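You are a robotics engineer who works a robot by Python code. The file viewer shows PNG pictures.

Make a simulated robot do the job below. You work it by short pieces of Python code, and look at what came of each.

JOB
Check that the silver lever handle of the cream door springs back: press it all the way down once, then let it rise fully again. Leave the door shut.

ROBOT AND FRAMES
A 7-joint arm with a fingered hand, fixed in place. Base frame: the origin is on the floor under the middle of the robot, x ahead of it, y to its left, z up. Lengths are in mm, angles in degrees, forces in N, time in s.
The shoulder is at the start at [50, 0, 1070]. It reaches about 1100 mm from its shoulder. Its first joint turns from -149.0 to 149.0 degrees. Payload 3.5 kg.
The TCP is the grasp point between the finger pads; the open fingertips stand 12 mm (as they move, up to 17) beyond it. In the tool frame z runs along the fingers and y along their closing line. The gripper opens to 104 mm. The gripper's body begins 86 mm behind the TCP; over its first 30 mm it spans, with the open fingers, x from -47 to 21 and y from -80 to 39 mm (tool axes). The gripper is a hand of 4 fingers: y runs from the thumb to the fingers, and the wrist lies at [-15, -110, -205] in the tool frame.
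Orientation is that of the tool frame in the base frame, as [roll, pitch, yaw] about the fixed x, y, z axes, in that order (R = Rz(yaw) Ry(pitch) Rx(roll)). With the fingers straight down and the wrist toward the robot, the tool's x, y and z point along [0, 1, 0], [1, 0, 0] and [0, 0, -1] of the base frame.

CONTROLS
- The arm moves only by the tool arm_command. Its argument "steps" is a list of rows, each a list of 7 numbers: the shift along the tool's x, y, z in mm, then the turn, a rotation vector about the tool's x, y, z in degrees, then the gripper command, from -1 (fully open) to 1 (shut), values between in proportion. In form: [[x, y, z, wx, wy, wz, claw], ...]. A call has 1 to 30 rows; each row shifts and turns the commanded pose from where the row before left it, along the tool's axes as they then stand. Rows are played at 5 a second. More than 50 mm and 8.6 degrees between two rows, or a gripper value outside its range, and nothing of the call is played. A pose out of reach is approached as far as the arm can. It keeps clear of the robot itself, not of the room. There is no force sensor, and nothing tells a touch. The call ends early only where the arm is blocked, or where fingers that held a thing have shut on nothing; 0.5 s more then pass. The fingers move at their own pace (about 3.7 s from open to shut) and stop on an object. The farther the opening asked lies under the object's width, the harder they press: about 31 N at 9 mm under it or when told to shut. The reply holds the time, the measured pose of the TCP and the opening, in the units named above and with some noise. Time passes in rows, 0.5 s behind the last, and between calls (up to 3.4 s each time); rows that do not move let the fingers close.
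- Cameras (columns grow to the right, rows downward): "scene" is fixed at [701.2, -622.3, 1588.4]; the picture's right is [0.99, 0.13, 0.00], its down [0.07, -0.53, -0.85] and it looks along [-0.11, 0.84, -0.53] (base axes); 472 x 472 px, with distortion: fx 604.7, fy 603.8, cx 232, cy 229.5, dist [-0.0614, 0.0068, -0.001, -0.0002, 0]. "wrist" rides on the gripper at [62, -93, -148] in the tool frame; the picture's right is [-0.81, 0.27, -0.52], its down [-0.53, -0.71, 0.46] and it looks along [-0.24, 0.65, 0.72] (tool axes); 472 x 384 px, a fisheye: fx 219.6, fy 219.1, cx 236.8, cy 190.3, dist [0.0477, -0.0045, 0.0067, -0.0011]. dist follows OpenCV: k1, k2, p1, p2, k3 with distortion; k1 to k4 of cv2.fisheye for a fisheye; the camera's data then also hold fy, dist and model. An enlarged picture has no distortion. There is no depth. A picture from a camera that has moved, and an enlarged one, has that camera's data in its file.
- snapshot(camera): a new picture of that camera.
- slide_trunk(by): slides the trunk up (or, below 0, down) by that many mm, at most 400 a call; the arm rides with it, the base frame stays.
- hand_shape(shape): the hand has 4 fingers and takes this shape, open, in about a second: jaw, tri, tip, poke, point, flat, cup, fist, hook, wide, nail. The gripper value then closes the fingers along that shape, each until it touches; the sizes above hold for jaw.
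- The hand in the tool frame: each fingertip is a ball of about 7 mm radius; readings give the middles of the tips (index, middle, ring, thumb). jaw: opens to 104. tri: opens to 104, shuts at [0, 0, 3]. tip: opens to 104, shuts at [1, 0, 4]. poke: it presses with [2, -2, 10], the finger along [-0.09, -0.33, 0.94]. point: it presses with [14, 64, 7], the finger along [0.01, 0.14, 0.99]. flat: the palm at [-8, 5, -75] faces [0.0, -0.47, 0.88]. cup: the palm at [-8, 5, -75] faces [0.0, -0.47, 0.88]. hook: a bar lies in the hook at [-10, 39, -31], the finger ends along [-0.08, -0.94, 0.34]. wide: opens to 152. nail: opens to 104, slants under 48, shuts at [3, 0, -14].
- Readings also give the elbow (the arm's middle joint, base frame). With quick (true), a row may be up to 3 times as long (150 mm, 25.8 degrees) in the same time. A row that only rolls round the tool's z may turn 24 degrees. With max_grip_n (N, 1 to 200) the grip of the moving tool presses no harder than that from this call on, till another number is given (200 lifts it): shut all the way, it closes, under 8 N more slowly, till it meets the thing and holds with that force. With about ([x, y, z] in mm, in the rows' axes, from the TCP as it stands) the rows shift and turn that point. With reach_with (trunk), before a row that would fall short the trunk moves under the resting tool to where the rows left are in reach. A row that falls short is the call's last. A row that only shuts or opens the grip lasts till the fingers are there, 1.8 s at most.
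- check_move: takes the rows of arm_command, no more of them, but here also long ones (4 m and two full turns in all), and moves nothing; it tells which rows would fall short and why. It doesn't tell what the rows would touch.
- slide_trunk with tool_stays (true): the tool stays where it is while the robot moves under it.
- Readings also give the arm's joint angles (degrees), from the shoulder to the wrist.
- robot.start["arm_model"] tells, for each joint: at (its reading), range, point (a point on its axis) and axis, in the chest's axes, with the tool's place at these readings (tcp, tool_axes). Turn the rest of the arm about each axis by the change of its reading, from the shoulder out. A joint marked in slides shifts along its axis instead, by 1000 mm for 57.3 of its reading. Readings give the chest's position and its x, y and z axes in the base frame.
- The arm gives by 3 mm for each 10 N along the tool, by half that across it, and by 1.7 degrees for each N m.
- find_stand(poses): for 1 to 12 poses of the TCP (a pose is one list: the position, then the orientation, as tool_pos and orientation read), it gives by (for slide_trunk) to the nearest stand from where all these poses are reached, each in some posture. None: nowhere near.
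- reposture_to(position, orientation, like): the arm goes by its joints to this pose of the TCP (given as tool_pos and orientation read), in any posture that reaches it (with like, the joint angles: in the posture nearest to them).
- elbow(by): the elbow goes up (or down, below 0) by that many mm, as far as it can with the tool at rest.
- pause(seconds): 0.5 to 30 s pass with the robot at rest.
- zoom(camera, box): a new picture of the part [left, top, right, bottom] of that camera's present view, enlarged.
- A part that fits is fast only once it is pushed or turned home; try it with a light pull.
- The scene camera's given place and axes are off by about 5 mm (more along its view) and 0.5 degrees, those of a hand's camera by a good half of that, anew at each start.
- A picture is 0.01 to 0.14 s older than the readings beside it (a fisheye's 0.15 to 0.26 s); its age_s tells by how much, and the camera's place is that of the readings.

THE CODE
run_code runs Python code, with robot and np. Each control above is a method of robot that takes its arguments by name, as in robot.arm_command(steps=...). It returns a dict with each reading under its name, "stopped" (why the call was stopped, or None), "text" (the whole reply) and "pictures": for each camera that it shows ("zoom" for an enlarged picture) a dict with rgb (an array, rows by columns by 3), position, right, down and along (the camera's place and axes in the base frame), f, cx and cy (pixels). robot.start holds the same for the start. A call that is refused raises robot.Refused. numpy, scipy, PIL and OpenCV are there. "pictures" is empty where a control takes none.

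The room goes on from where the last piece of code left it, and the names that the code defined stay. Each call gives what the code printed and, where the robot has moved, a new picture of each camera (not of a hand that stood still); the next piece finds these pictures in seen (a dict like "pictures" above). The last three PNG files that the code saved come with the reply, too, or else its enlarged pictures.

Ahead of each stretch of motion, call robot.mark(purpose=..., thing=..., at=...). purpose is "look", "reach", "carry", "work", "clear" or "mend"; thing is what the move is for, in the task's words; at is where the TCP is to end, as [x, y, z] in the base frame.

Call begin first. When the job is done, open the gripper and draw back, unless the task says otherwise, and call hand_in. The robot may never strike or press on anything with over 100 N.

Request:
begin()

```text
The code runs in /workdir/runs/start0.
clock: 0.0
tool_pos: [509.9, -243.6, 1173.0]
orientation: [-180.0, 0.1, 89.9]
opening: 103.5
shape: jaw
fingertips: [[5.7, 58.0, 3.1], [-11.8, 59.7, 4.0], [-29.2, 58.6, -0.2], [-0.3, -59.2, 2.3]]
joint angles: [36.4, 125.3, 3.8, 3.8, 21.0, -93.8, -29.0]
elbow: [335.8, -209.6, 1325.7]
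trunk travel left (down, up): [-555.0, 155.0]
chest position: [-1.2, 0.4, 1069.0]
chest axes: [[1.0, -0.0002, 0.0006], [0.0002, 1.0, 0.0], [-0.0006, 0.0, 1.0]]
at 0 s; pictures: scene, wrist
```

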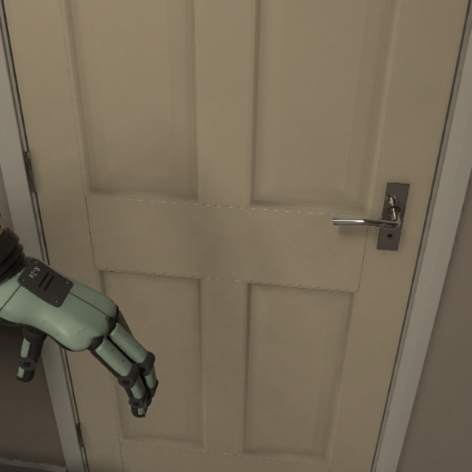

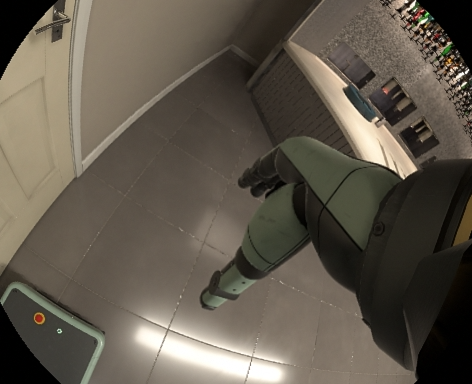

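```python
import json
s=robot.start
for k,v in s.items():
    if k not in('pictures',): print(k,v)
for c,p in s['pictures'].items():
    print(c,{k:v for k,v in p.items() if k!='rgb'})
z1=robot.zoom(camera='scene',box=[320,165,420,265])
z2=robot.zoom(camera='wrist',box=[20,0,90,60])
for z in (z1,z2):
    print({k:v for k,v in z['pictures']['zoom'].items() if k!='rgb'}, z['pictures']['zoom']['rgb'].shape)
```

```text
stopped None
text clock: 0.0
tool_pos: [509.9, -243.6, 1173.0]
orientation: [-180.0, 0.1, 89.9]
opening: 103.5
shape: jaw
fingertips: [[5.7, 58.0, 3.1], [-11.8, 59.7, 4.0], [-29.2, 58.6, -0.2], [-0.3, -59.2, 2.3]]
joint angles: [36.4, 125.3, 3.8, 3.8, 21.0, -93.8, -29.0]
elbow: [335.8, -209.6, 1325.7]
trunk travel left (down, up): [-555.0, 155.0]
chest position: [-1.2, 0.4, 1069.0]
chest axes: [[1.0, -0.0002, 0.0006], [0.0002, 1.0, 0.0], [-0.0006, 0.0, 1.0]]
clock 0.0
tool_pos [509.9, -243.6, 1173.0]
orientation [-180.0, 0.1, 89.9]
opening 103.5
shape jaw
fingertips [[5.7, 58.0, 3.1], [-11.8, 59.7, 4.0], [-29.2, 58.6, -0.2], [-0.3, -59.2, 2.3]]
joint angles [36.4, 125.3, 3.8, 3.8, 21.0, -93.8, -29.0]
elbow [335.8, -209.6, 1325.7]
trunk travel left (down, up) [-555.0, 155.0]
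chest position [-1.2, 0.4, 1069.0]
chest axes [[1.0, -0.0002, 0.0006], [0.0002, 1.0, 0.0], [-0.0006, 0.0, 1.0]]
arm_model {'at': [36.38, 125.34, 3.83, 3.83, 20.96, -93.81, -28.97], 'range': [[-147.0, 147.0], [38.0, 138.0], [0.0, 14.0], [0.0, 14.0], [-164.0, 164.0], [-115.0, 115.0], [-172.0, 172.0]], 'point': [[50.6, 0.0, -129.4], [50.6, 0.0, 0.6], [278.5, -167.9, 201.1], [335.6, -209.9, 251.3], [335.6, -209.9, 251.3], [401.3, -258.3, 309.1], [440.4, -258.3, 257.2]], 'axis': [[-0.0006, 0.0, -1.0], [-0.5931, -0.8051, 0.0003], [0.6571, -0.4839, 0.578], [0.6571, -0.4839, 0.578], [0.6571, -0.4839, 0.578], [-0.3875, -0.8745, -0.2915], [0.6015, -0.0002, -0.7989]], 'slides': [False, False, True, True, False, False, False], 'tcp': [511.7, -243.3, 103.8], 'tool_axes': [[0.0006, 1.0, 0.0002], [1.0, -0.0006, -0.0004], [-0.0004, 0.0002, -1.0]]}
scene {'position': array([ 701.2, -622.3, 1588.4]), 'right': array([0.9911, 0.133 , 0.    ]), 'down': array([ 0.0706, -0.5261, -0.8475]), 'along': array([-0.1127,  0.8399, -0.5309]), 'f': 604.7, 'cx': 232.0, 'cy': 229.5, 'fy': 603.8, 'dist': array([-0.0614,  0.0068, -0.001 , -0.0002,  0.    ]), 'model': 'radial', 'age_s': 0.113}
wrist {'position': array([ 417.9, -181.4, 1321.8]), 'right': array([ 0.275 , -0.8111,  0.5162]), 'down': array([-0.7142, -0.5318, -0.4551]), 'along': array([ 0.6437, -0.2436, -0.7255]), 'f': 219.6, 'cx': 236.8, 'cy': 190.3, 'fy': 219.1, 'dist': array([ 0.0477, -0.0045,  0.0067, -0.0011]), 'model': 'fisheye', 'age_s': 0.203}
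{'position': array([ 701.2, -622.3, 1588.4]), 'right': array([0.9911, 0.133 , 0.    ]), 'down': array([ 0.0706, -0.5261, -0.8475]), 'along': array([-0.1127,  0.8399, -0.5309]), 'f': 2822.4, 'cx': -411.6, 'cy': 303.7, 'age_s': 0.113} (472, 472, 3)
{'position': array([ 417.9, -181.4, 1321.8]), 'right': array([ 0.275 , -0.8111,  0.5162]), 'down': array([-0.7142, -0.5318, -0.4551]), 'along': array([ 0.6437, -0.2436, -0.7255]), 'f': 345.5, 'cx': 740.7, 'cy': 740.7, 'age_s': 0.203} (472, 472, 3)
at 0 s; pictures: 002_zoom.png, 003_zoom.png
```

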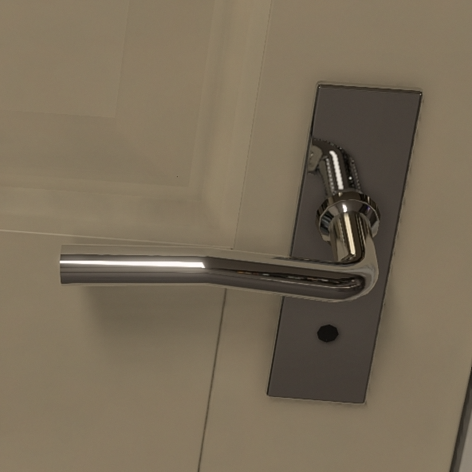

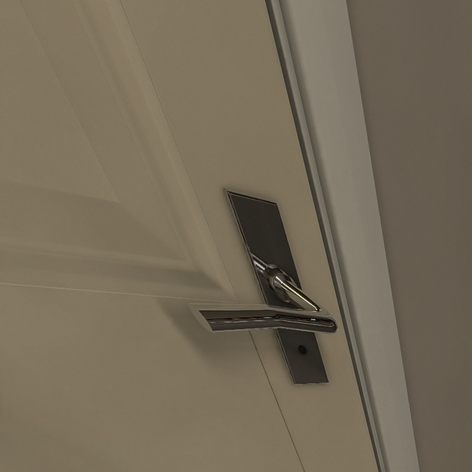

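```python
A=z1['pictures']['zoom'];B=z2['pictures']['zoom']
def ray(p,u,v):
    d=p['right']*(u-p['cx'])/p['f']+p['down']*(v-p['cy'])/p.get('fy',p['f'])+p['along']
    return np.array(p['position']),d/np.linalg.norm(d)
def tri(*rs):
    M=np.zeros((3,3));b=np.zeros(3)
    for o,d in rs:
        P=np.eye(3)-np.outer(d,d);M+=P;b+=P@o
    x=np.linalg.solve(M,b)
    return x,[np.linalg.norm(np.cross(x-o,d)) for o,d in rs]
np.set_printoptions(precision=2,suppress=True)
pts={'TL':((318,83),(225,189)),'TR':((423,91),(276,203)),'BL':((267,395),(295,384)),'BR':((365,404),(329,382)),'key':((328,333),(303,350)),'tip':((60,265),(200,318))}
for k,(a,b) in pts.items():
    print(k,*tri(ray(A,*a),ray(B,*b)))
z3=robot.zoom(camera='wrist',box=[32,8,74,46])
z4=robot.zoom(camera='scene',box=[328,176,412,260])
z5=robot.zoom(camera='wrist',box=[0,0,150,300])
from PIL import Image
for n,z in (('a',z3),('b',z4),('c',z5)):
    im=Image.fromarray(z['pictures']['zoom']['rgb']); im.resize((im.width*2,im.height*2),Image.LANCZOS).save(n+'.png')
    print({k:v for k,v in z['pictures']['zoom'].items() if k!='rgb'})
```

```text
TL [ 853.82  393.4  1075.66] [np.float64(2.5006351675843512), np.float64(2.5006351675841625)]
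TR [ 894.09  392.85 1075.2 ] [np.float64(2.47757421220391), np.float64(2.4775742122042073)]
BL [852.55 390.08 929.69] [np.float64(2.078707725314088), np.float64(2.0787077253139423)]
BR [892.77 389.82 929.65] [np.float64(2.6735100284098476), np.float64(2.673510028409809)]
key [872.88 388.92 963.17] [np.float64(2.1993628582788403), np.float64(2.1993628582788403)]
tip [ 758.78  343.19 1013.96] [np.float64(1.94774919227915), np.float64(1.9477491922788703)]
{'position': array([ 417.9, -181.4, 1321.8]), 'right': array([ 0.28, -0.81,  0.52]), 'down': array([-0.71, -0.53, -0.46]), 'along': array([ 0.64, -0.24, -0.73]), 'f': 388.3, 'cx': 832.5, 'cy': 832.5, 'age_s': 0.203}
{'position': array([ 701.2, -622.3, 1588.4]), 'right': array([0.99, 0.13, 0.  ]), 'down': array([ 0.07, -0.53, -0.85]), 'along': array([-0.11,  0.84, -0.53]), 'f': 3360.4, 'cx': -534.3, 'cy': 300.0, 'age_s': 0.113}
{'position': array([ 417.9, -181.4, 1321.8]), 'right': array([ 0.28, -0.81,  0.52]), 'down': array([-0.71, -0.53, -0.46]), 'along': array([ 0.64, -0.24, -0.73]), 'f': 156.8, 'cx': 336.0, 'cy': 336.0, 'age_s': 0.203}
at 0 s; pictures: a.png, b.png, c.png
```

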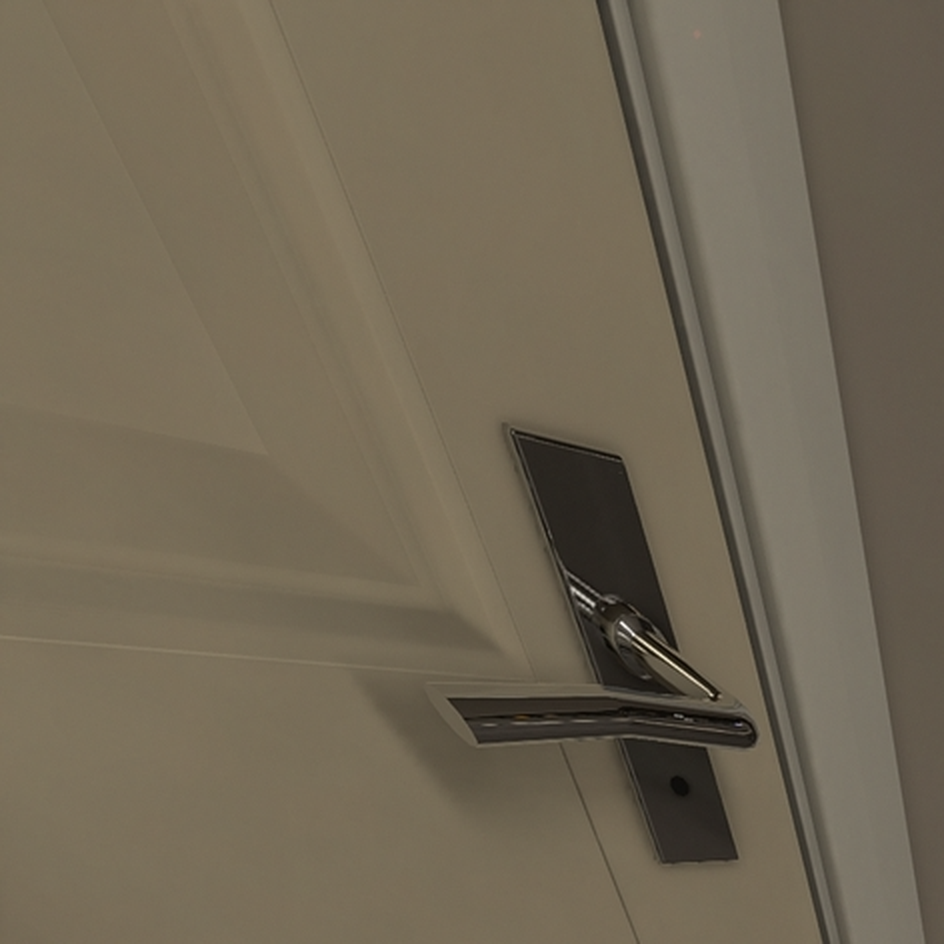

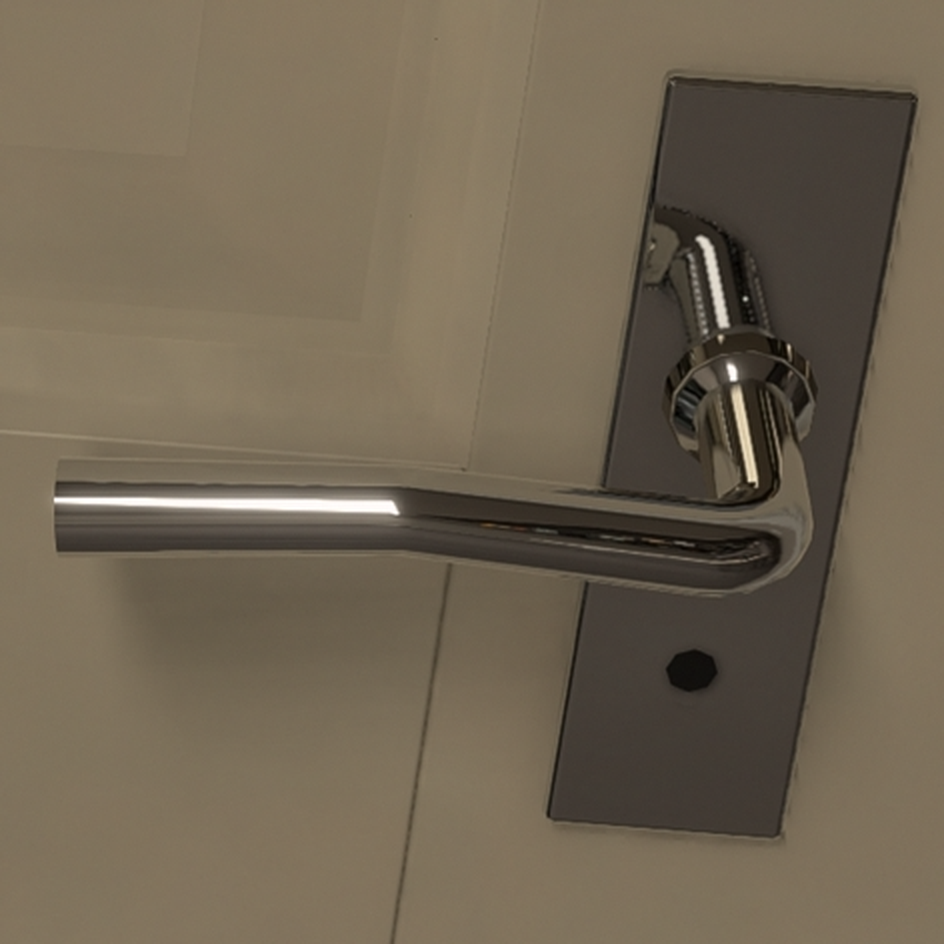

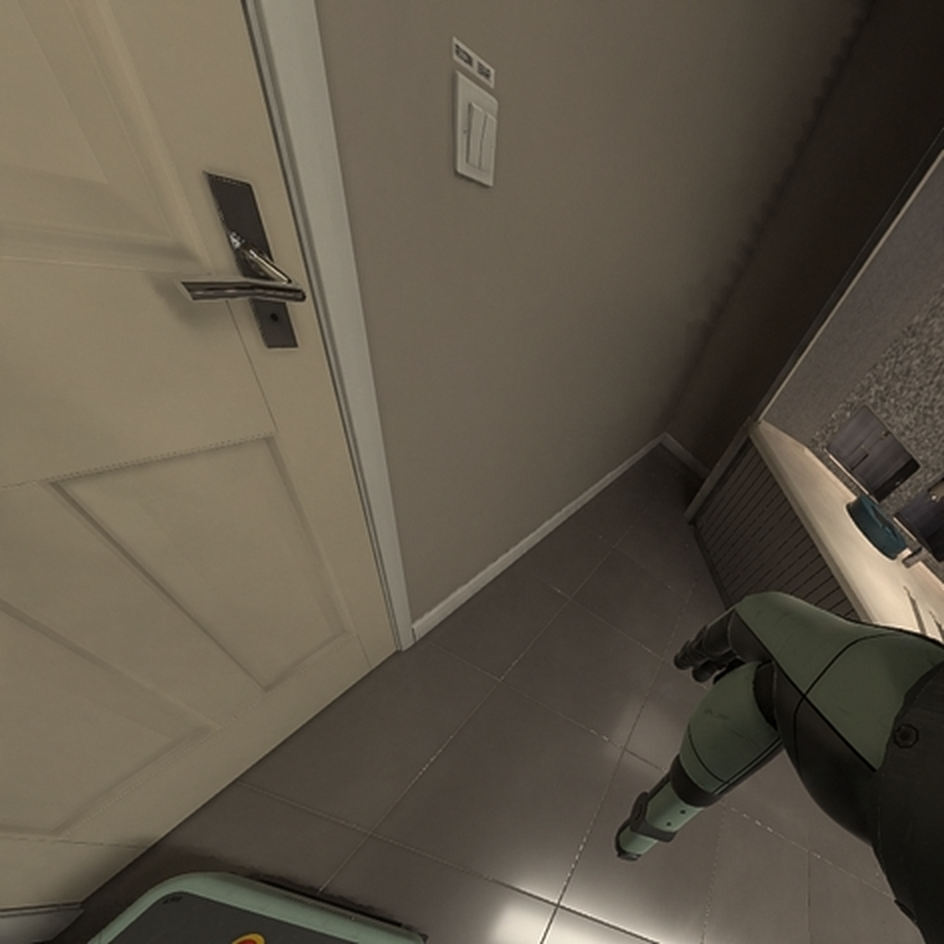

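```python
z6=robot.zoom(camera='scene',box=[0,240,190,430])
z7=robot.zoom(camera='scene',box=[0,120,100,220])
z8=robot.zoom(camera='scene',box=[300,130,472,302])
for n,z in (('a',z6),('b',z7),('c',z8)):
    im=Image.fromarray(z['pictures']['zoom']['rgb']); im.resize((im.width*2,im.height*2),Image.LANCZOS).save(n+'.png')
A=z4['pictures']['zoom'];B=z3['pictures']['zoom']
def r2(p,u,v): return ray(p,(u+.5)/2-.5,(v+.5)/2-.5)
pts={'TL':((668,74),(508,426)),'TR':((918,93),(623,457)),'BL':((548,820),(660,863)),'BR':((781,838),(738,860)),'key':((691,670),(680,786)),'tip':((55,506),(452,714)),'bend':((402,506),(615,713))}
for k,(a,b) in pts.items():
    print(k,*tri(r2(A,*a),r2(B,*b)))
def hit(r,ax,val):
    o,d=r; return o+d*(val-o[ax])/d[ax]
print('rose',hit(r2(A,741,402),1,389))
print('elbow',hit(r2(A,765,550),2,1014), hit(r2(A,600,532),2,1014),hit(r2(A,402,506),2,1014),hit(r2(A,55,506),2,1014))
C=z5['pictures']['zoom']
for uv in [(398,652),(240,776),(90,897),(415,640),(660,443)]:
    print(uv,hit(r2(C,*uv),2,0))
```

```text
TL [ 853.46  392.31 1076.22] [np.float64(2.3634430102257635), np.float64(2.3634430102258888)]
TR [ 893.57  391.27 1076.08] [np.float64(2.393423609386524), np.float64(2.3934236093863603)]
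BL [853.02 392.73 927.9 ] [np.float64(2.3944552705015445), np.float64(2.3944552705014734)]
BR [893.12 391.92 928.22] [np.float64(2.401064064258192), np.float64(2.4010640642583407)]
key [872.55 389.15 963.31] [np.float64(2.4152130773581844), np.float64(2.4152130773583647)]
tip [ 758.67  341.78 1015.24] [np.float64(1.9411162382065752), np.float64(1.9411162382068035)]
bend [ 813.98  337.46 1021.8 ] [np.float64(1.5127566560777965), np.float64(1.5127566560777064)]
rose [ 873.67  389.   1014.38]
elbow [ 873.23  341.5  1014.  ] [ 847.01  343.65 1014.  ] [ 815.31  347.67 1014.  ] [ 758.67  340.07 1014.  ]
(398, 652) [935.84 395.81   0.  ]
(240, 776) [441.81 400.99   0.  ]
(90, 897) [169.09 398.77   0.  ]
(415, 640) [1007.82  391.26   -0.  ]
(660, 443) [4115.56  387.98    0.  ]
at 0 s; pictures: a.png, b.png, c.png
```

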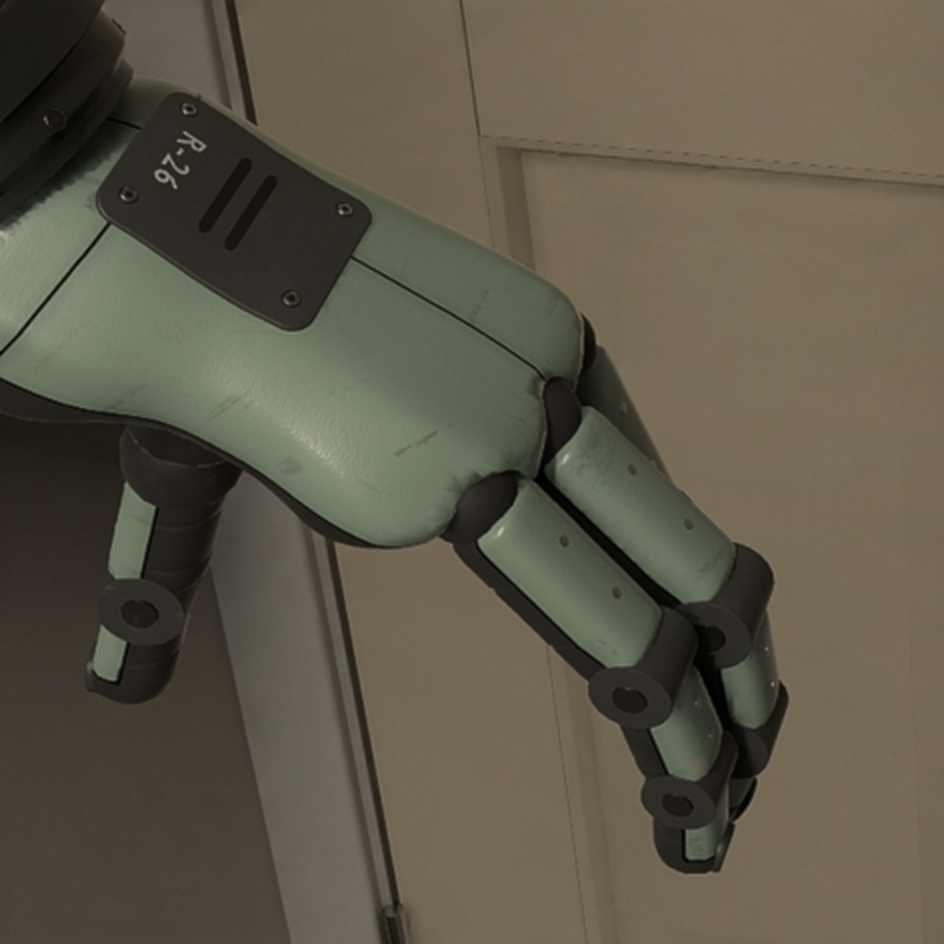

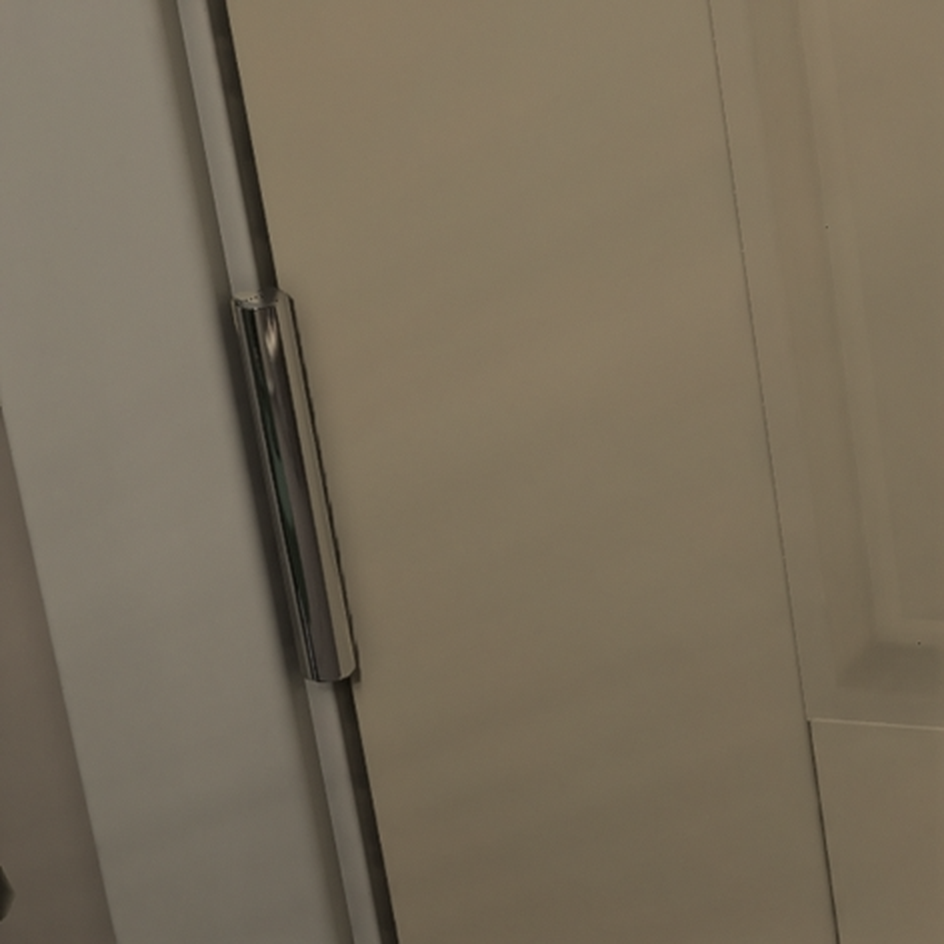

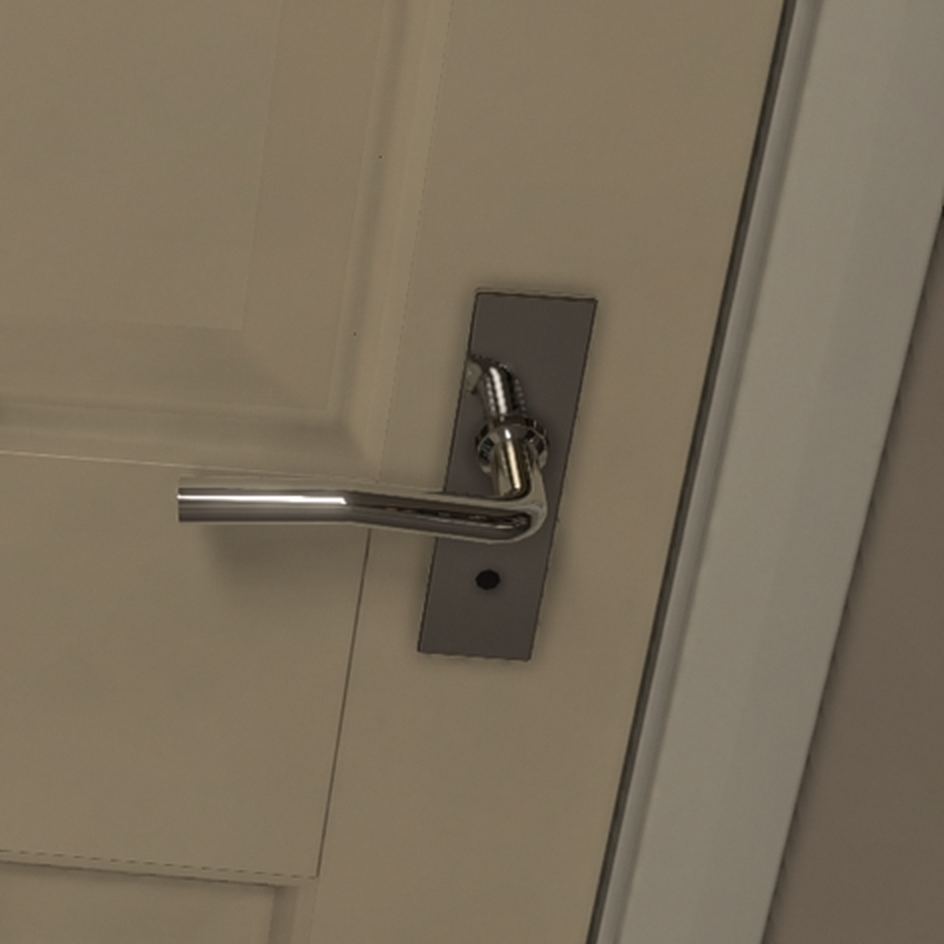

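```python
from scipy.spatial.transform import Rotation as Ro, Slerp
def Rof(o): return Ro.from_euler('xyz',o,degrees=True).as_matrix()
def eul(R): return Ro.from_matrix(R).as_euler('xyz',degrees=True)
p0=np.array(s['tool_pos']);R0=Rof(s['orientation'])
H=z6['pictures']['zoom']
for n,uv,x in [('MCP',(487,510),-38),('PIP',(628,698),-41),('DIP',(677,803),-39),('tip',(690,848),-30),('mPIP',(712,635),-21),('thumb',(125,675),0)]:
    o,d=r2(H,*uv); print(n,hit((R0.T@(o-p0),R0.T@d),0,x))
am=s['arm_model']
def fk(q,chest=np.array(s['chest position'])):
    p=np.array(am['tcp']);R=np.array(am['tool_axes']).T
    pts=[np.array(x) for x in am['point']]
    for i in range(6,-1,-1):
        dq=q[i]-am['at'][i];ax=np.array(am['axis'][i]);c=np.array(am['point'][i])
        if am['slides'][i]:
            t=ax*dq*1000/57.3;p=p+t
            for j in range(i,7): pts[j]=pts[j]+t
        else:
            Q=Ro.from_rotvec(ax*np.radians(dq)).as_matrix();p=c+Q@(p-c);R=Q@R
            for j in range(i+1,7): pts[j]=c+Q@(pts[j]-c)
    return p+chest,R,[x+chest for x in pts]
from scipy.optimize import least_squares
lo,hi=np.array(am['range']).T
def ik(p,R,q0):
    def f(q):
        a,b,_=fk(q);return np.r_[a-p,Ro.from_matrix(b@R.T).as_rotvec()*300,(q[2]-q[3])*10]
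    r=least_squares(f,np.clip(q0,lo+.01,hi-.01),bounds=(lo,hi));return r.x,r.cost
Rg=np.array([[-1,0,0],[0,0,1],[0,1,0]],float).T
piv=np.array([873.5,341,1014.5])
def Ry(a): return Ro.from_rotvec([0,-np.radians(a),0]).as_matrix()
print(Ry(30)@[-1,0,0])
pg=np.array([780,352,1014+10-52.])
q=np.array(am['at'])
sl=Slerp([0,1],Ro.from_matrix([R0,Rg]))
print(np.degrees(Ro.from_matrix(Rg@R0.T).as_rotvec()))
for t in np.linspace(0,1,11):
    q,c=ik(p0+(pg-[0,100,0]-p0)*t,sl(t).as_matrix(),q);print(round(t,1),q,round(c,2),fk(q)[2][5])
for a in (0,15,30,45,60):
    q,c=ik(piv+Ry(a)@(pg-piv),Ry(a)@Rg,q);print(a,q,round(c,2),fk(q)[2][5])
```

```text
MCP [-38.    36.77 -82.99]
PIP [-41.    57.77 -46.12]
DIP [-39.    63.35 -19.38]
tip [-30.    61.36   2.51]
mPIP [-21.    66.6  -42.04]
thumb [  0.   -59.62   6.59]
[-0.87  0.   -0.5 ]
[ 69.31 -69.31  69.43]
0.0 [ 36.45 125.38   3.82   3.82  20.9  -93.79 -29.03] 0.0 [ 399.4  -258.07 1378.28]
0.1 [ 34.7  121.87   3.19   3.19  31.8  -88.77 -30.38] 0.0 [ 406.72 -246.94 1339.48]
0.2 [ 32.34 117.05   2.7    2.7   42.69 -82.96 -33.9 ] 0.0 [ 421.34 -235.08 1294.11]
0.3 [ 29.29 111.04   2.42   2.42  54.05 -77.16 -40.05] 0.0 [ 443.79 -220.86 1243.28]
0.4 [ 25.55 104.18   2.45   2.45  66.3  -72.48 -48.97] 0.0 [ 474.29 -202.72 1188.33]
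0.5 [ 21.19  97.06   2.88   2.88  79.32 -70.15 -60.05] 0.0 [ 512.68 -179.28 1130.79]
0.6 [ 16.39  90.33   3.74   3.74  92.21 -70.92 -71.84] 0.0 [ 558.45 -149.41 1072.3 ]
0.7 [ 11.34  84.54   5.02   5.02 103.77 -74.7  -82.74] 0.0 [ 610.79 -112.25 1014.54]
0.8 [  6.23  79.98   6.66   6.66 113.31 -80.74 -91.82] 0.0 [668.59 -67.24 959.15]
0.9 [  1.22  76.67   8.6    8.6  120.84 -88.22 -99.  ] 0.0 [730.5  -14.19 907.69]
1.0 [  -3.56   74.47   10.76   10.76  126.65  -96.53 -104.58] 0.0 [795.    46.74 861.53]
0 [ -11.11   74.72   11.11   11.11  128.39  -90.6  -108.82] 0.0 [795.   146.74 861.53]
15 [ -10.53   74.47   12.37   12.37  124.44  -99.38 -121.03] 0.0 [837.26 146.74 846.43]
30 [  -9.97   75.02   13.61   13.61  118.87 -106.72 -133.53] 0.0 [881.99 146.73 842.77]
45 [  -9.31   76.17   14.     14.    111.7  -110.17 -146.98] 227.74 [900.88 139.89 856.59]
60 [  -8.66   77.86   14.     14.    103.36 -111.09 -161.04] 1209.82 [908.26 131.14 882.19]
at 0 s; pictures: none, as the robot has not moved
```

```python
def Rflat(t):
    c,s_=np.cos(np.radians(t)),np.sin(np.radians(t))
    return np.array([[-1,0,0],[0,c,s_],[0,s_,-c]]).T
Rg=Rflat(28); pg=np.array([770,266,965.])
q=np.array(am['at']); sl=Slerp([0,1],Ro.from_matrix([R0,Rg]));ok=True
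for t in np.linspace(0,1,11):
    q,c=ik(p0+(pg+[0,-70,40]-p0)*t,sl(t).as_matrix(),q);print(round(t,1),q,round(c,2),fk(q)[2][5]);ok&=c<1
for a in (0,15,30,45,60,70):
    q,c=ik(piv+Ry(a)@(pg-piv),Ry(a)@Rg,q);print(a,q,round(c,2),fk(q)[2][5]);ok&=c<1
if ok:
    robot.mark(purpose='reach',thing='silver lever handle',at=[770,266,975])
    r=robot.hand_shape(shape='flat');print(r['text'])
    z6=robot.zoom(camera='scene',box=[0,220,230,450])
    im=Image.fromarray(z6['pictures']['zoom']['rgb']); im.resize((944,944),Image.LANCZOS).save('a.png')
```

```text
0.0 [ 36.45 125.38   3.82   3.82  20.9  -93.79 -29.03] 0.0 [ 399.4  -258.07 1378.28]
0.1 [ 32.76 122.94   3.65   3.65  26.12 -92.05 -32.55] 0.0 [ 421.82 -239.23 1356.14]
0.2 [ 28.97 120.04   3.62   3.62  31.24 -90.16 -36.68] 0.0 [ 448.33 -220.41 1332.97]
0.3 [ 25.11 116.81   3.76   3.76  36.26 -88.32 -41.47] 0.0 [ 478.93 -200.92 1308.94]
0.4 [ 21.25 113.35   4.07   4.07  41.21 -86.78 -46.9 ] 0.0 [ 513.5  -180.13 1284.25]
0.5 [ 17.44 109.83   4.57   4.57  46.04 -85.76 -52.89] 0.0 [ 551.8  -157.43 1259.1 ]
0.6 [ 13.69 106.37   5.26   5.26  50.69 -85.43 -59.27] 0.0 [ 593.51 -132.23 1233.72]
0.7 [ 10.05 103.1    6.13   6.13  55.02 -85.91 -65.87] 0.0 [ 638.21 -104.06 1208.33]
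0.8 [  6.53 100.1    7.17   7.17  58.92 -87.2  -72.5 ] 0.0 [ 685.41  -72.48 1183.16]
0.9 [  3.13  97.41   8.36   8.36  62.3  -89.26 -79.03] 0.0 [ 734.55  -37.17 1158.44]
1.0 [ -0.14  95.07   9.69   9.69  65.08 -92.   -85.37] 0.0 [ 785.      2.09 1134.37]
0 [ -5.57  91.96   9.72   9.72  64.75 -85.77 -85.89] 0.0 [ 785.     72.09 1094.37]
15 [  -5.71   89.97    9.21    9.21   65.39  -78.49 -101.31] 0.0 [ 767.34   72.1  1068.74]
30 [  -5.79   87.61    8.93    8.93   68.15  -71.52 -117.7 ] 0.0 [ 756.91   72.1  1039.42]
45 [  -5.81   85.1     8.92    8.92   73.13  -65.58 -135.33] 0.0 [ 754.43   72.1  1008.4 ]
60 [  -5.77   82.71    9.17    9.17   80.06  -61.42 -154.13] 0.0 [760.06  72.1  977.79]
70 [  -5.7    81.3     9.48    9.48   85.41  -59.9  -167.05] 0.0 [768.15  72.11 958.65]
clock: 0.9
tool_pos: [510.3, -243.3, 1172.7]
orientation: [179.9, 0.1, 89.8]
opening: 0.0
shape: flat
fingertips: [[12.0, 95.2, -23.4], [-11.0, 104.1, -18.3], [-31.4, 95.3, -21.0], [48.0, 51.0, -44.0]]
joint angles: [36.3, 125.3, 3.8, 3.8, 21.0, -93.7, -28.9]
elbow: [335.8, -209.6, 1325.7]
trunk travel left (down, up): [-555.0, 155.0]
chest position: [-1.2, 0.4, 1069.0]
chest axes: [[1.0, 0.0, 0.0006], [0.0, 1.0, 0.0], [-0.0006, 0.0, 1.0]]
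at 1 s; pictures: scene, wrist, a.png
```

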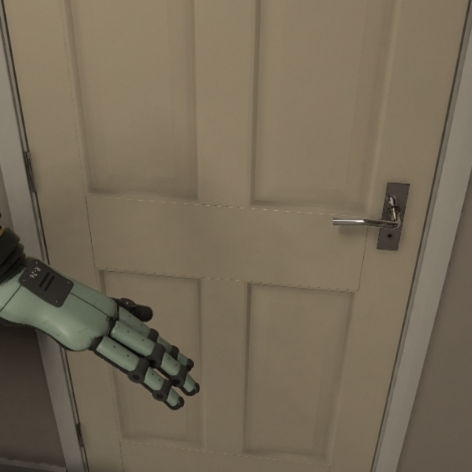

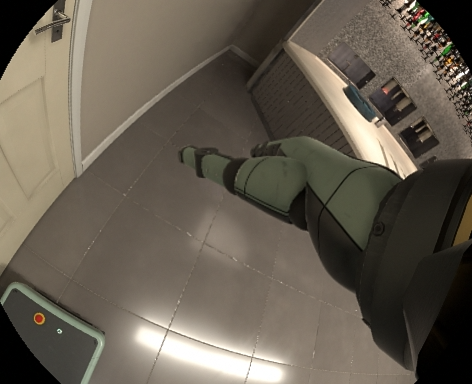

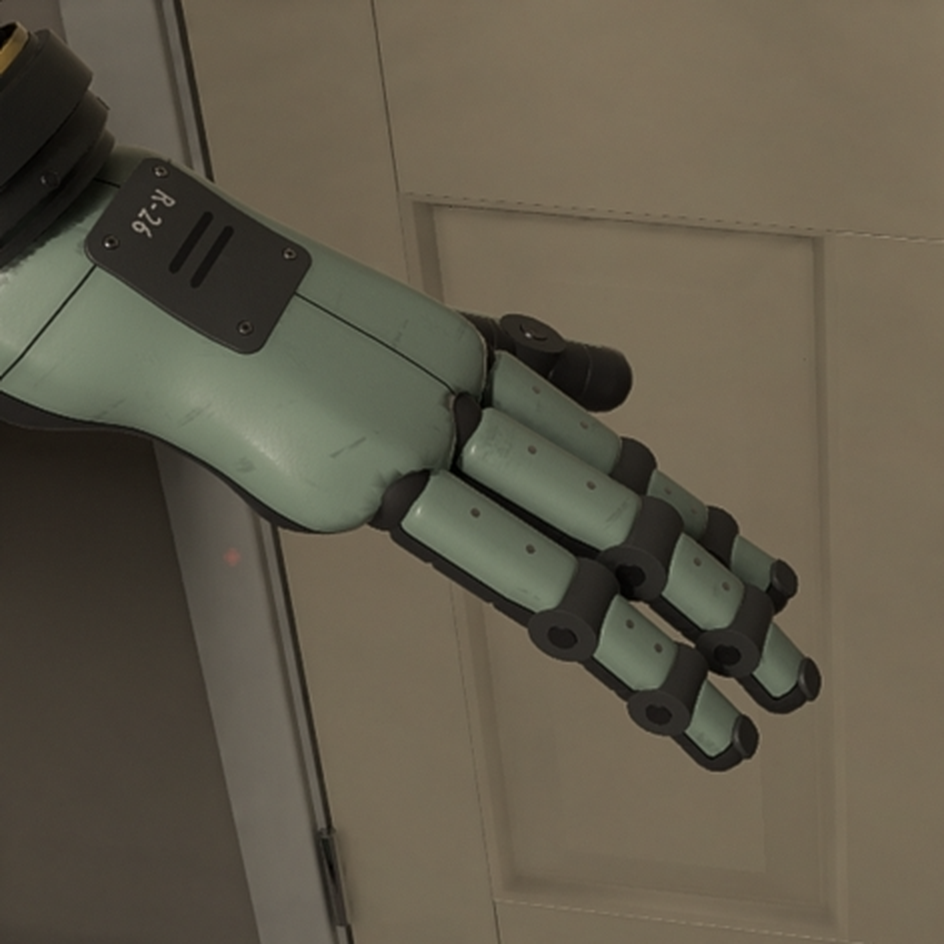

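```python
p0=np.array(r['tool_pos']);R0=Rof(r['orientation'])
H=z6['pictures']['zoom']
for n,uv,x in [('MCP',(405,500),-38),('PIP',(562,635),-42),('DIP',(658,713),-40),('tip',(725,745),-31.4),('mPIP',(630,575),-21),('mDIP',(727,654),-20),('mtip',(788,686),-11),('thumb',(605,378),48)]:
    o,d=r2(H,*uv); print(n,hit((R0.T@(o-p0),R0.T@d),0,x))
def proj(p,X):
    d=np.array(X)-p['position'];return np.array([p['cx']+p['f']*(d@p['right'])/(d@p['along']),p['cy']+p['f']*(d@p['down'])/(d@p['along'])])
for t in r['fingertips']: print(t,proj(H,p0+R0@t)*2+.5)
```

```text
MCP [-38.    36.6  -83.51]
PIP [-42.    67.03 -54.74]
DIP [-40.    84.81 -32.89]
tip [-31.4   96.07 -15.62]
mPIP [-21.    75.49 -51.94]
mDIP [-20.    94.78 -30.61]
mtip [-11.   105.52 -13.05]
thumb [ 48.    51.45 -45.01]
[12.0, 95.2, -23.4] [760.94 572.48]
[-11.0, 104.1, -18.3] [780.71 668.53]
[-31.4, 95.3, -21.0] [720.15 727.13]
[48.0, 51.0, -44.0] [603.48 381.44]
at 1 s; pictures: none, as the robot has not moved
```

```python
cmd_p=p0.copy();cmd_R=R0.copy()
def rows_for(poses):
    p,R=cmd_p,cmd_R;rows=[]
    for pn,Rn in poses:
        rows.append([*(R.T@(pn-p)),*np.degrees(Ro.from_matrix(R.T@Rn).as_rotvec()),-1]);p,R=pn,Rn
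    return [[float(x) for x in w] for w in rows]
def play(poses):
    global cmd_p,cmd_R
    r=robot.arm_command(steps=rows_for(poses));cmd_p,cmd_R=poses[-1];print(r['text'],r['stopped'])
    print('err',np.array(r['tool_pos'])-cmd_p,np.degrees(Ro.from_matrix(Rof(r['orientation'])@cmd_R.T).as_rotvec()))
    return r
ct=np.array([-11,84,-36.])   # point on the fingers' axis that is to lie over the lever
Rg=Ry(6)@Rflat(52)
cw=np.array([790,341,1017.5])+Ry(6)@[0,0,17]
pg=cw-Rg@ct;print(pg,[pg+Rg@t for t in r['fingertips']])
pw=pg+[-8,-75,28]
sl=Slerp([0,1],Ro.from_matrix([R0,Rg]))
v=np.array([.3,.65]+[1]*11+[.7,.4,.2]);ts=np.cumsum(v)/v.sum();ts[-1]=1
poses=[(p0+(pw-p0)*t,sl(t).as_matrix()) for t in ts]
rows=np.array(rows_for(poses));print(np.linalg.norm(rows[:,:3],axis=1).max(),np.linalg.norm(rows[:,3:6],axis=1).max())
q=np.array(am['at']);ok=True
for P,Q in poses+[(piv+Ry(a)@(pg-piv),Ry(a)@Rg) for a in (0,20,40,50,60)]:
    q,c=ik(P,Q,q);ok&=c<1;print(q,round(c,1))
print(robot.check_move(steps=rows.tolist())['text'])
if ok:
    robot.mark(purpose='reach',thing='silver lever handle',at=[float(x) for x in pg])
    r=play(poses)
```

```text
[786.52 317.65 945.38] [array([ 765.24,  357.82, 1033.07]), array([ 787.71,  367.32, 1039.32]), array([ 808.55,  359.78, 1036.21]), array([ 731.75,  314.38, 1007.28])]
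44.51028318877607 7.830292981772001
[ 35.71 124.76   3.7    3.7   22.59 -92.88 -29.55] 0.0
[ 34.17 123.33   3.48   3.48  26.3  -91.14 -31.11] 0.0
[ 31.68 120.75   3.21   3.21  31.96 -88.27 -34.07] 0.0
[ 29.04 117.75   3.05   3.05  37.62 -85.31 -37.8 ] 0.0
[ 26.27 114.39   3.02   3.02  43.35 -82.47 -42.34] 0.0
[ 23.4  110.79   3.12   3.12  49.18 -79.97 -47.68] 0.0
[ 20.45 107.05   3.38   3.38  55.09 -78.03 -53.72] 0.0
[ 17.44 103.31   3.79   3.79  61.01 -76.87 -60.3 ] 0.0
[ 14.42  99.71   4.37   4.37  66.79 -76.6  -67.17] 0.0
[ 11.41  96.34   5.1    5.1   72.24 -77.26 -74.07] 0.0
[  8.43  93.28   5.99   5.99  77.21 -78.81 -80.8 ] 0.0
[  5.5   90.58   7.01   7.01  81.58 -81.16 -87.18] 0.0
[  2.64  88.24   8.15   8.15  85.28 -84.17 -93.15] 0.0
[  0.68  86.82   9.02   9.02  87.47 -86.6  -97.07] 0.0
[ -0.43  86.09   9.54   9.54  88.58 -88.08 -99.22] 0.0
[  -0.97   85.74    9.8     9.8    89.09  -88.85 -100.27] 0.0
[  -6.68   83.71   10.24   10.24   89.75  -83.15 -102.25] 0.0
[  -6.55   82.03   10.74   10.74   90.08  -82.95 -123.95] 0.0
[  -6.37   80.97   11.43   11.43   90.43  -82.89 -145.04] 0.0
[  -6.27   80.71   11.81   11.81   90.6   -82.9  -155.33] 0.0
[  -6.16   80.62   12.22   12.22   90.76  -82.95 -165.44] 0.0
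every row is in reach
fingertips at the last pose, as now bent (base frame): [[757.0, 284.0, 1062.0], [779.0, 293.0, 1069.0], [801.0, 286.0, 1066.0], [723.0, 240.0, 1037.0]]
clock: 5.3
tool_pos: [776.7, 243.2, 975.6]
orientation: [127.7, 5.9, -179.8]
opening: 0.0
shape: flat
fingertips: [[12.3, 93.8, -20.0], [-11.7, 106.3, -18.2], [-31.8, 96.6, -24.0], [41.6, 56.6, -46.9]]
joint angles: [-1.0, 85.7, 9.8, 9.8, 89.3, -89.2, -100.1]
elbow: [685.6, 13.8, 1021.4]
joints allow a turn about the tool's z of: [230.0, -50.0]
trunk travel left (down, up): [-555.0, 155.0]
chest position: [-0.7, 0.9, 1069.0]
chest axes: [[1.0, 0.0, 0.0001], [0.0, 1.0, -0.0005], [-0.0001, 0.0005, 1.0]] None
err [-1.82  0.55  2.22] [0.3  0.1  0.23]
at 5 s; pictures: scene, wrist
```

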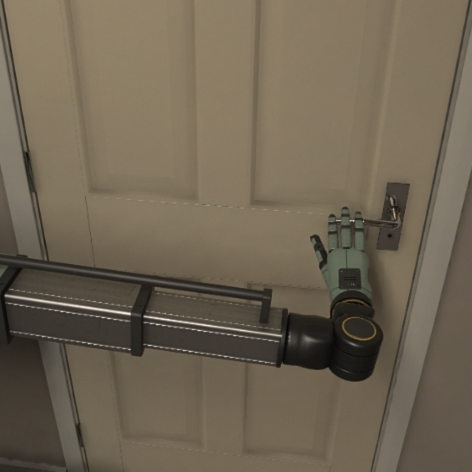

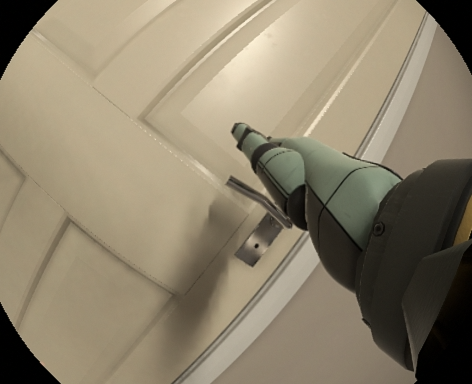

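```python
def zs(cam,box,n):
    z=robot.zoom(camera=cam,box=box);p=z['pictures']['zoom']
    Image.fromarray(p['rgb']).resize((p['rgb'].shape[1]*2,p['rgb'].shape[0]*2),Image.LANCZOS).save(n+'.png');return p,z
W,zw=zs('wrist',[205,165,315,275],'a')
S,zz=zs('scene',[300,175,415,290],'b')
print(zw['text']);print({k:v for k,v in W.items() if k!='rgb'})
```

```text
3.98 times; it has an f, cx and cy of its own
{'position': array([714.1,  69.6, 985.2]), 'right': array([ 0.75, -0.24,  0.61]), 'down': array([ 0.62, -0.07, -0.78]), 'along': array([0.23, 0.97, 0.09]), 'f': 873.0, 'cx': 133.3, 'cy': 104.8, 'age_s': 0.205}
at 5 s; pictures: a.png, b.png
```

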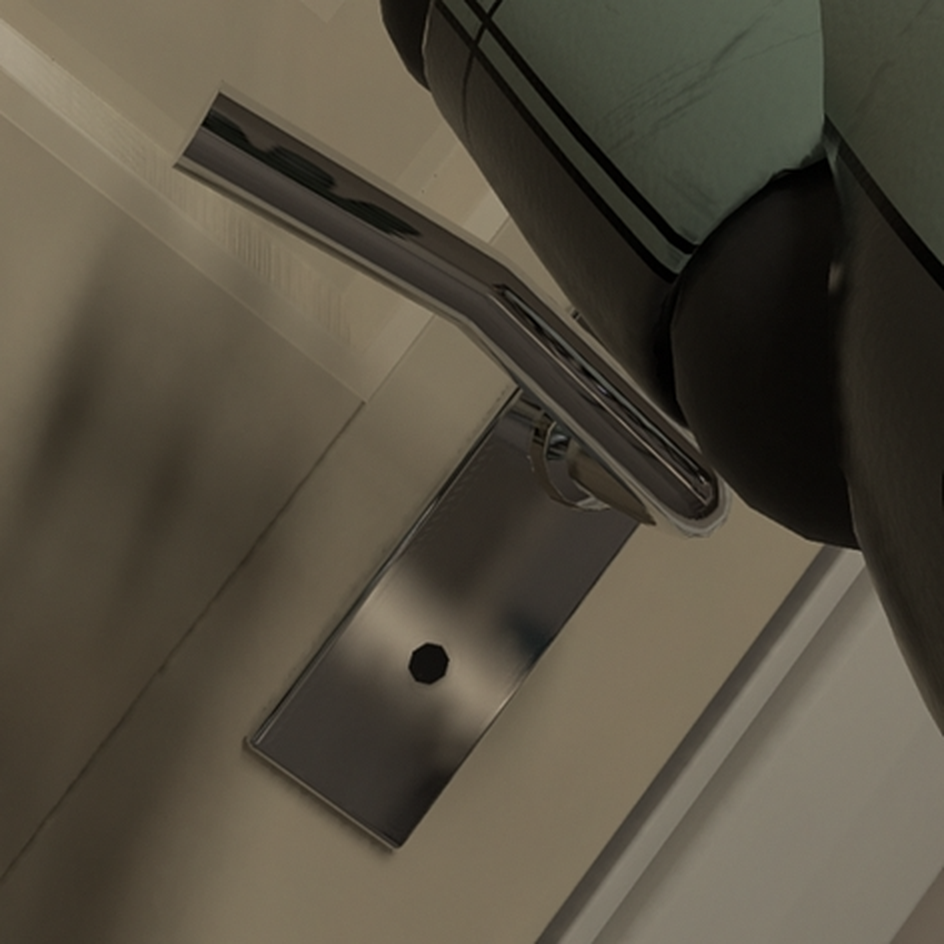

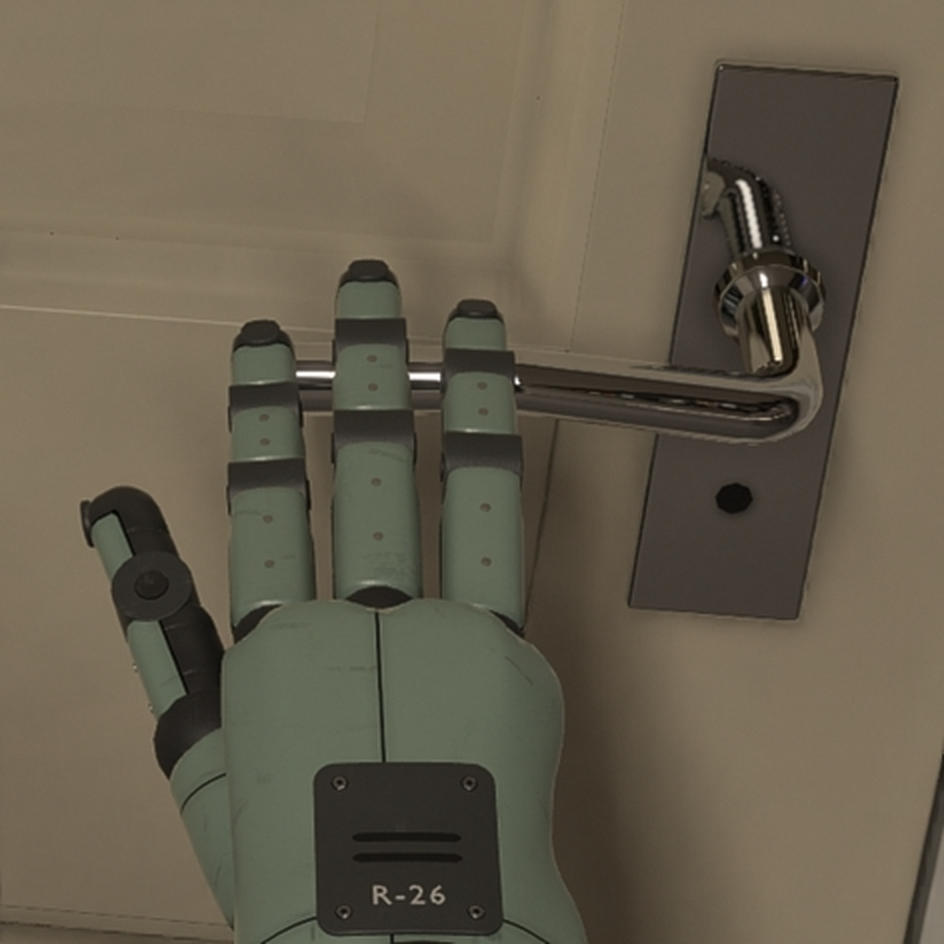

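```python
w={'BL':(250,743),'BR':(399,851),'key':(428,662),'tip':(198,127),'bend':(487,293)}
for k,uv in w.items():
    a,b=pts[k]
    print(k,'S+W',*tri(r2(A,*a),r2(W,*uv)));print('    W+W',*tri(r2(B,*b),r2(W,*uv)))
pn=np.array(r['tool_pos']);Rn=Rof(r['orientation'])
for t in r['fingertips']: print(pn+Rn@t,proj(S,pn+Rn@t)*2+.5)
print(hit(r2(W,198,127),1,341),hit(r2(W,487,293),1,341),hit(r2(W,660,468),1,341),hit(r2(W,578,458),1,388))
print(np.linalg.norm(hit(r2(W,223,84),1,341)-hit(r2(W,172,170),1,341)))
```

```text
BL S+W [850.21 381.19 933.6 ] [np.float64(1.3939200969318535), np.float64(1.3939200969320709)]
    W+W [852.18 391.27 932.15] [np.float64(1.1248295920013347), np.float64(1.1248295920014935)]
BR S+W [890.05 383.24 932.71] [np.float64(1.9998026300629115), np.float64(1.9998026300628593)]
    W+W [891.18 389.92 932.59] [np.float64(0.6177511392867429), np.float64(0.6177511392864774)]
key S+W [870.35 382.71 965.56] [np.float64(1.5331737360871678), np.float64(1.5331737360869824)]
    W+W [872.17 389.74 965.82] [np.float64(0.1344149826504904), np.float64(0.13441498265041316)]
tip S+W [ 759.88  339.76 1013.88] [np.float64(1.2401026783498796), np.float64(1.2401026783497757)]
    W+W [ 762.14  347.59 1014.29] [np.float64(0.40902696958110807), np.float64(0.409026969581029)]
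bend S+W [ 813.88  333.81 1022.1 ] [np.float64(0.21214912155634208), np.float64(0.21214912155645932)]
    W+W [ 815.63  339.51 1022.52] [np.float64(0.6469637324874197), np.float64(0.6469637324873823)]
[ 755.43  284.66 1060.33] [274.25 324.78]
[ 778.37  293.81 1071.54] [388.66 264.4 ]
[ 798.83  283.36 1069.5 ] [488.38 304.19]
[ 727.78  240.53 1044.4 ] [133.24 490.79]
[ 761.33  341.   1013.83] [ 816.81  341.   1023.04] [ 861.19  341.   1018.97] [ 870.97  388.   1015.87]
15.874823927465489
at 5 s; pictures: none, as the robot has not moved
```

```python
piv=np.array([872,340,1016.])
Rg=Ry(8)@Rflat(52)
cw=np.array([793,340,1019.])+Ry(8)@[0,0,17]
pg=cw-Rg@ct;print(pg)
def arc(a): return (piv+Ry(a)@(pg-piv),Ry(a)@Rg)
pa=cmd_p.copy();sl=Slerp([0,1],Ro.from_matrix([cmd_R,Rg]))
poses=[]
for ty,tz in [(.15,.05),(.45,.18),(.75,.35),(.93,.55),(1,.8),(1,1)]:
    poses.append((pa+(pg-pa)*[ty,ty,tz],sl(ty).as_matrix()))
robot.mark(purpose='reach',thing='silver lever handle',at=[float(x) for x in pg])
r=play(poses)
robot.mark(purpose='work',thing='silver lever handle',at=[float(x) for x in arc(22)[0]])
r=play([arc(a) for a in (2.5,6,10,14,18,22)])
W,zw=zs('wrist',[170,110,330,270],'a')
S,zz=zs('scene',[305,175,430,300],'b')
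```

```text
[792.04 316.65 946.81]
clock: 7.1
tool_pos: [791.7, 318.3, 950.3]
orientation: [127.6, 7.7, 179.9]
opening: 0.0
shape: flat
fingertips: [[11.2, 94.1, -21.3], [-11.7, 106.3, -18.2], [-31.8, 96.6, -24.0], [41.6, 56.6, -46.9]]
joint angles: [-6.7, 83.9, 10.3, 10.3, 90.2, -83.1, -103.8]
elbow: [702.4, 77.8, 997.8]
joints allow a turn about the tool's z of: [260.0, -80.0]
trunk travel left (down, up): [-555.0, 155.0]
chest position: [-0.0, 0.9, 1070.3]
chest axes: [[1.0, 0.0, 0.0002], [0.0, 1.0, -0.0005], [-0.0002, 0.0005, 1.0]] None
err [-0.34  1.65  3.49] [ 0.4   0.3  -0.05]
clock: 8.9
tool_pos: [821.3, 317.6, 924.4]
orientation: [127.8, 29.8, -179.8]
opening: 0.0
shape: flat
fingertips: [[10.7, 97.3, -24.4], [-10.8, 107.9, -20.9], [-31.8, 96.6, -24.0], [41.6, 56.6, -46.9]]
joint angles: [-6.5, 82.3, 10.9, 10.9, 90.2, -83.3, -127.6]
elbow: [716.8, 75.5, 979.3]
joints allow a turn about the tool's z of: [100.0, -60.0]
trunk travel left (down, up): [-555.0, 155.0]
chest position: [-0.1, 0.8, 1070.3]
chest axes: [[1.0, 0.0, 0.0003], [0.0, 1.0, -0.0005], [-0.0003, 0.0005, 1.0]] None
err [-2.48  0.95  2.51] [0.17 0.2  0.3 ]
at 9 s; pictures: scene, wrist, a.png, b.png
```

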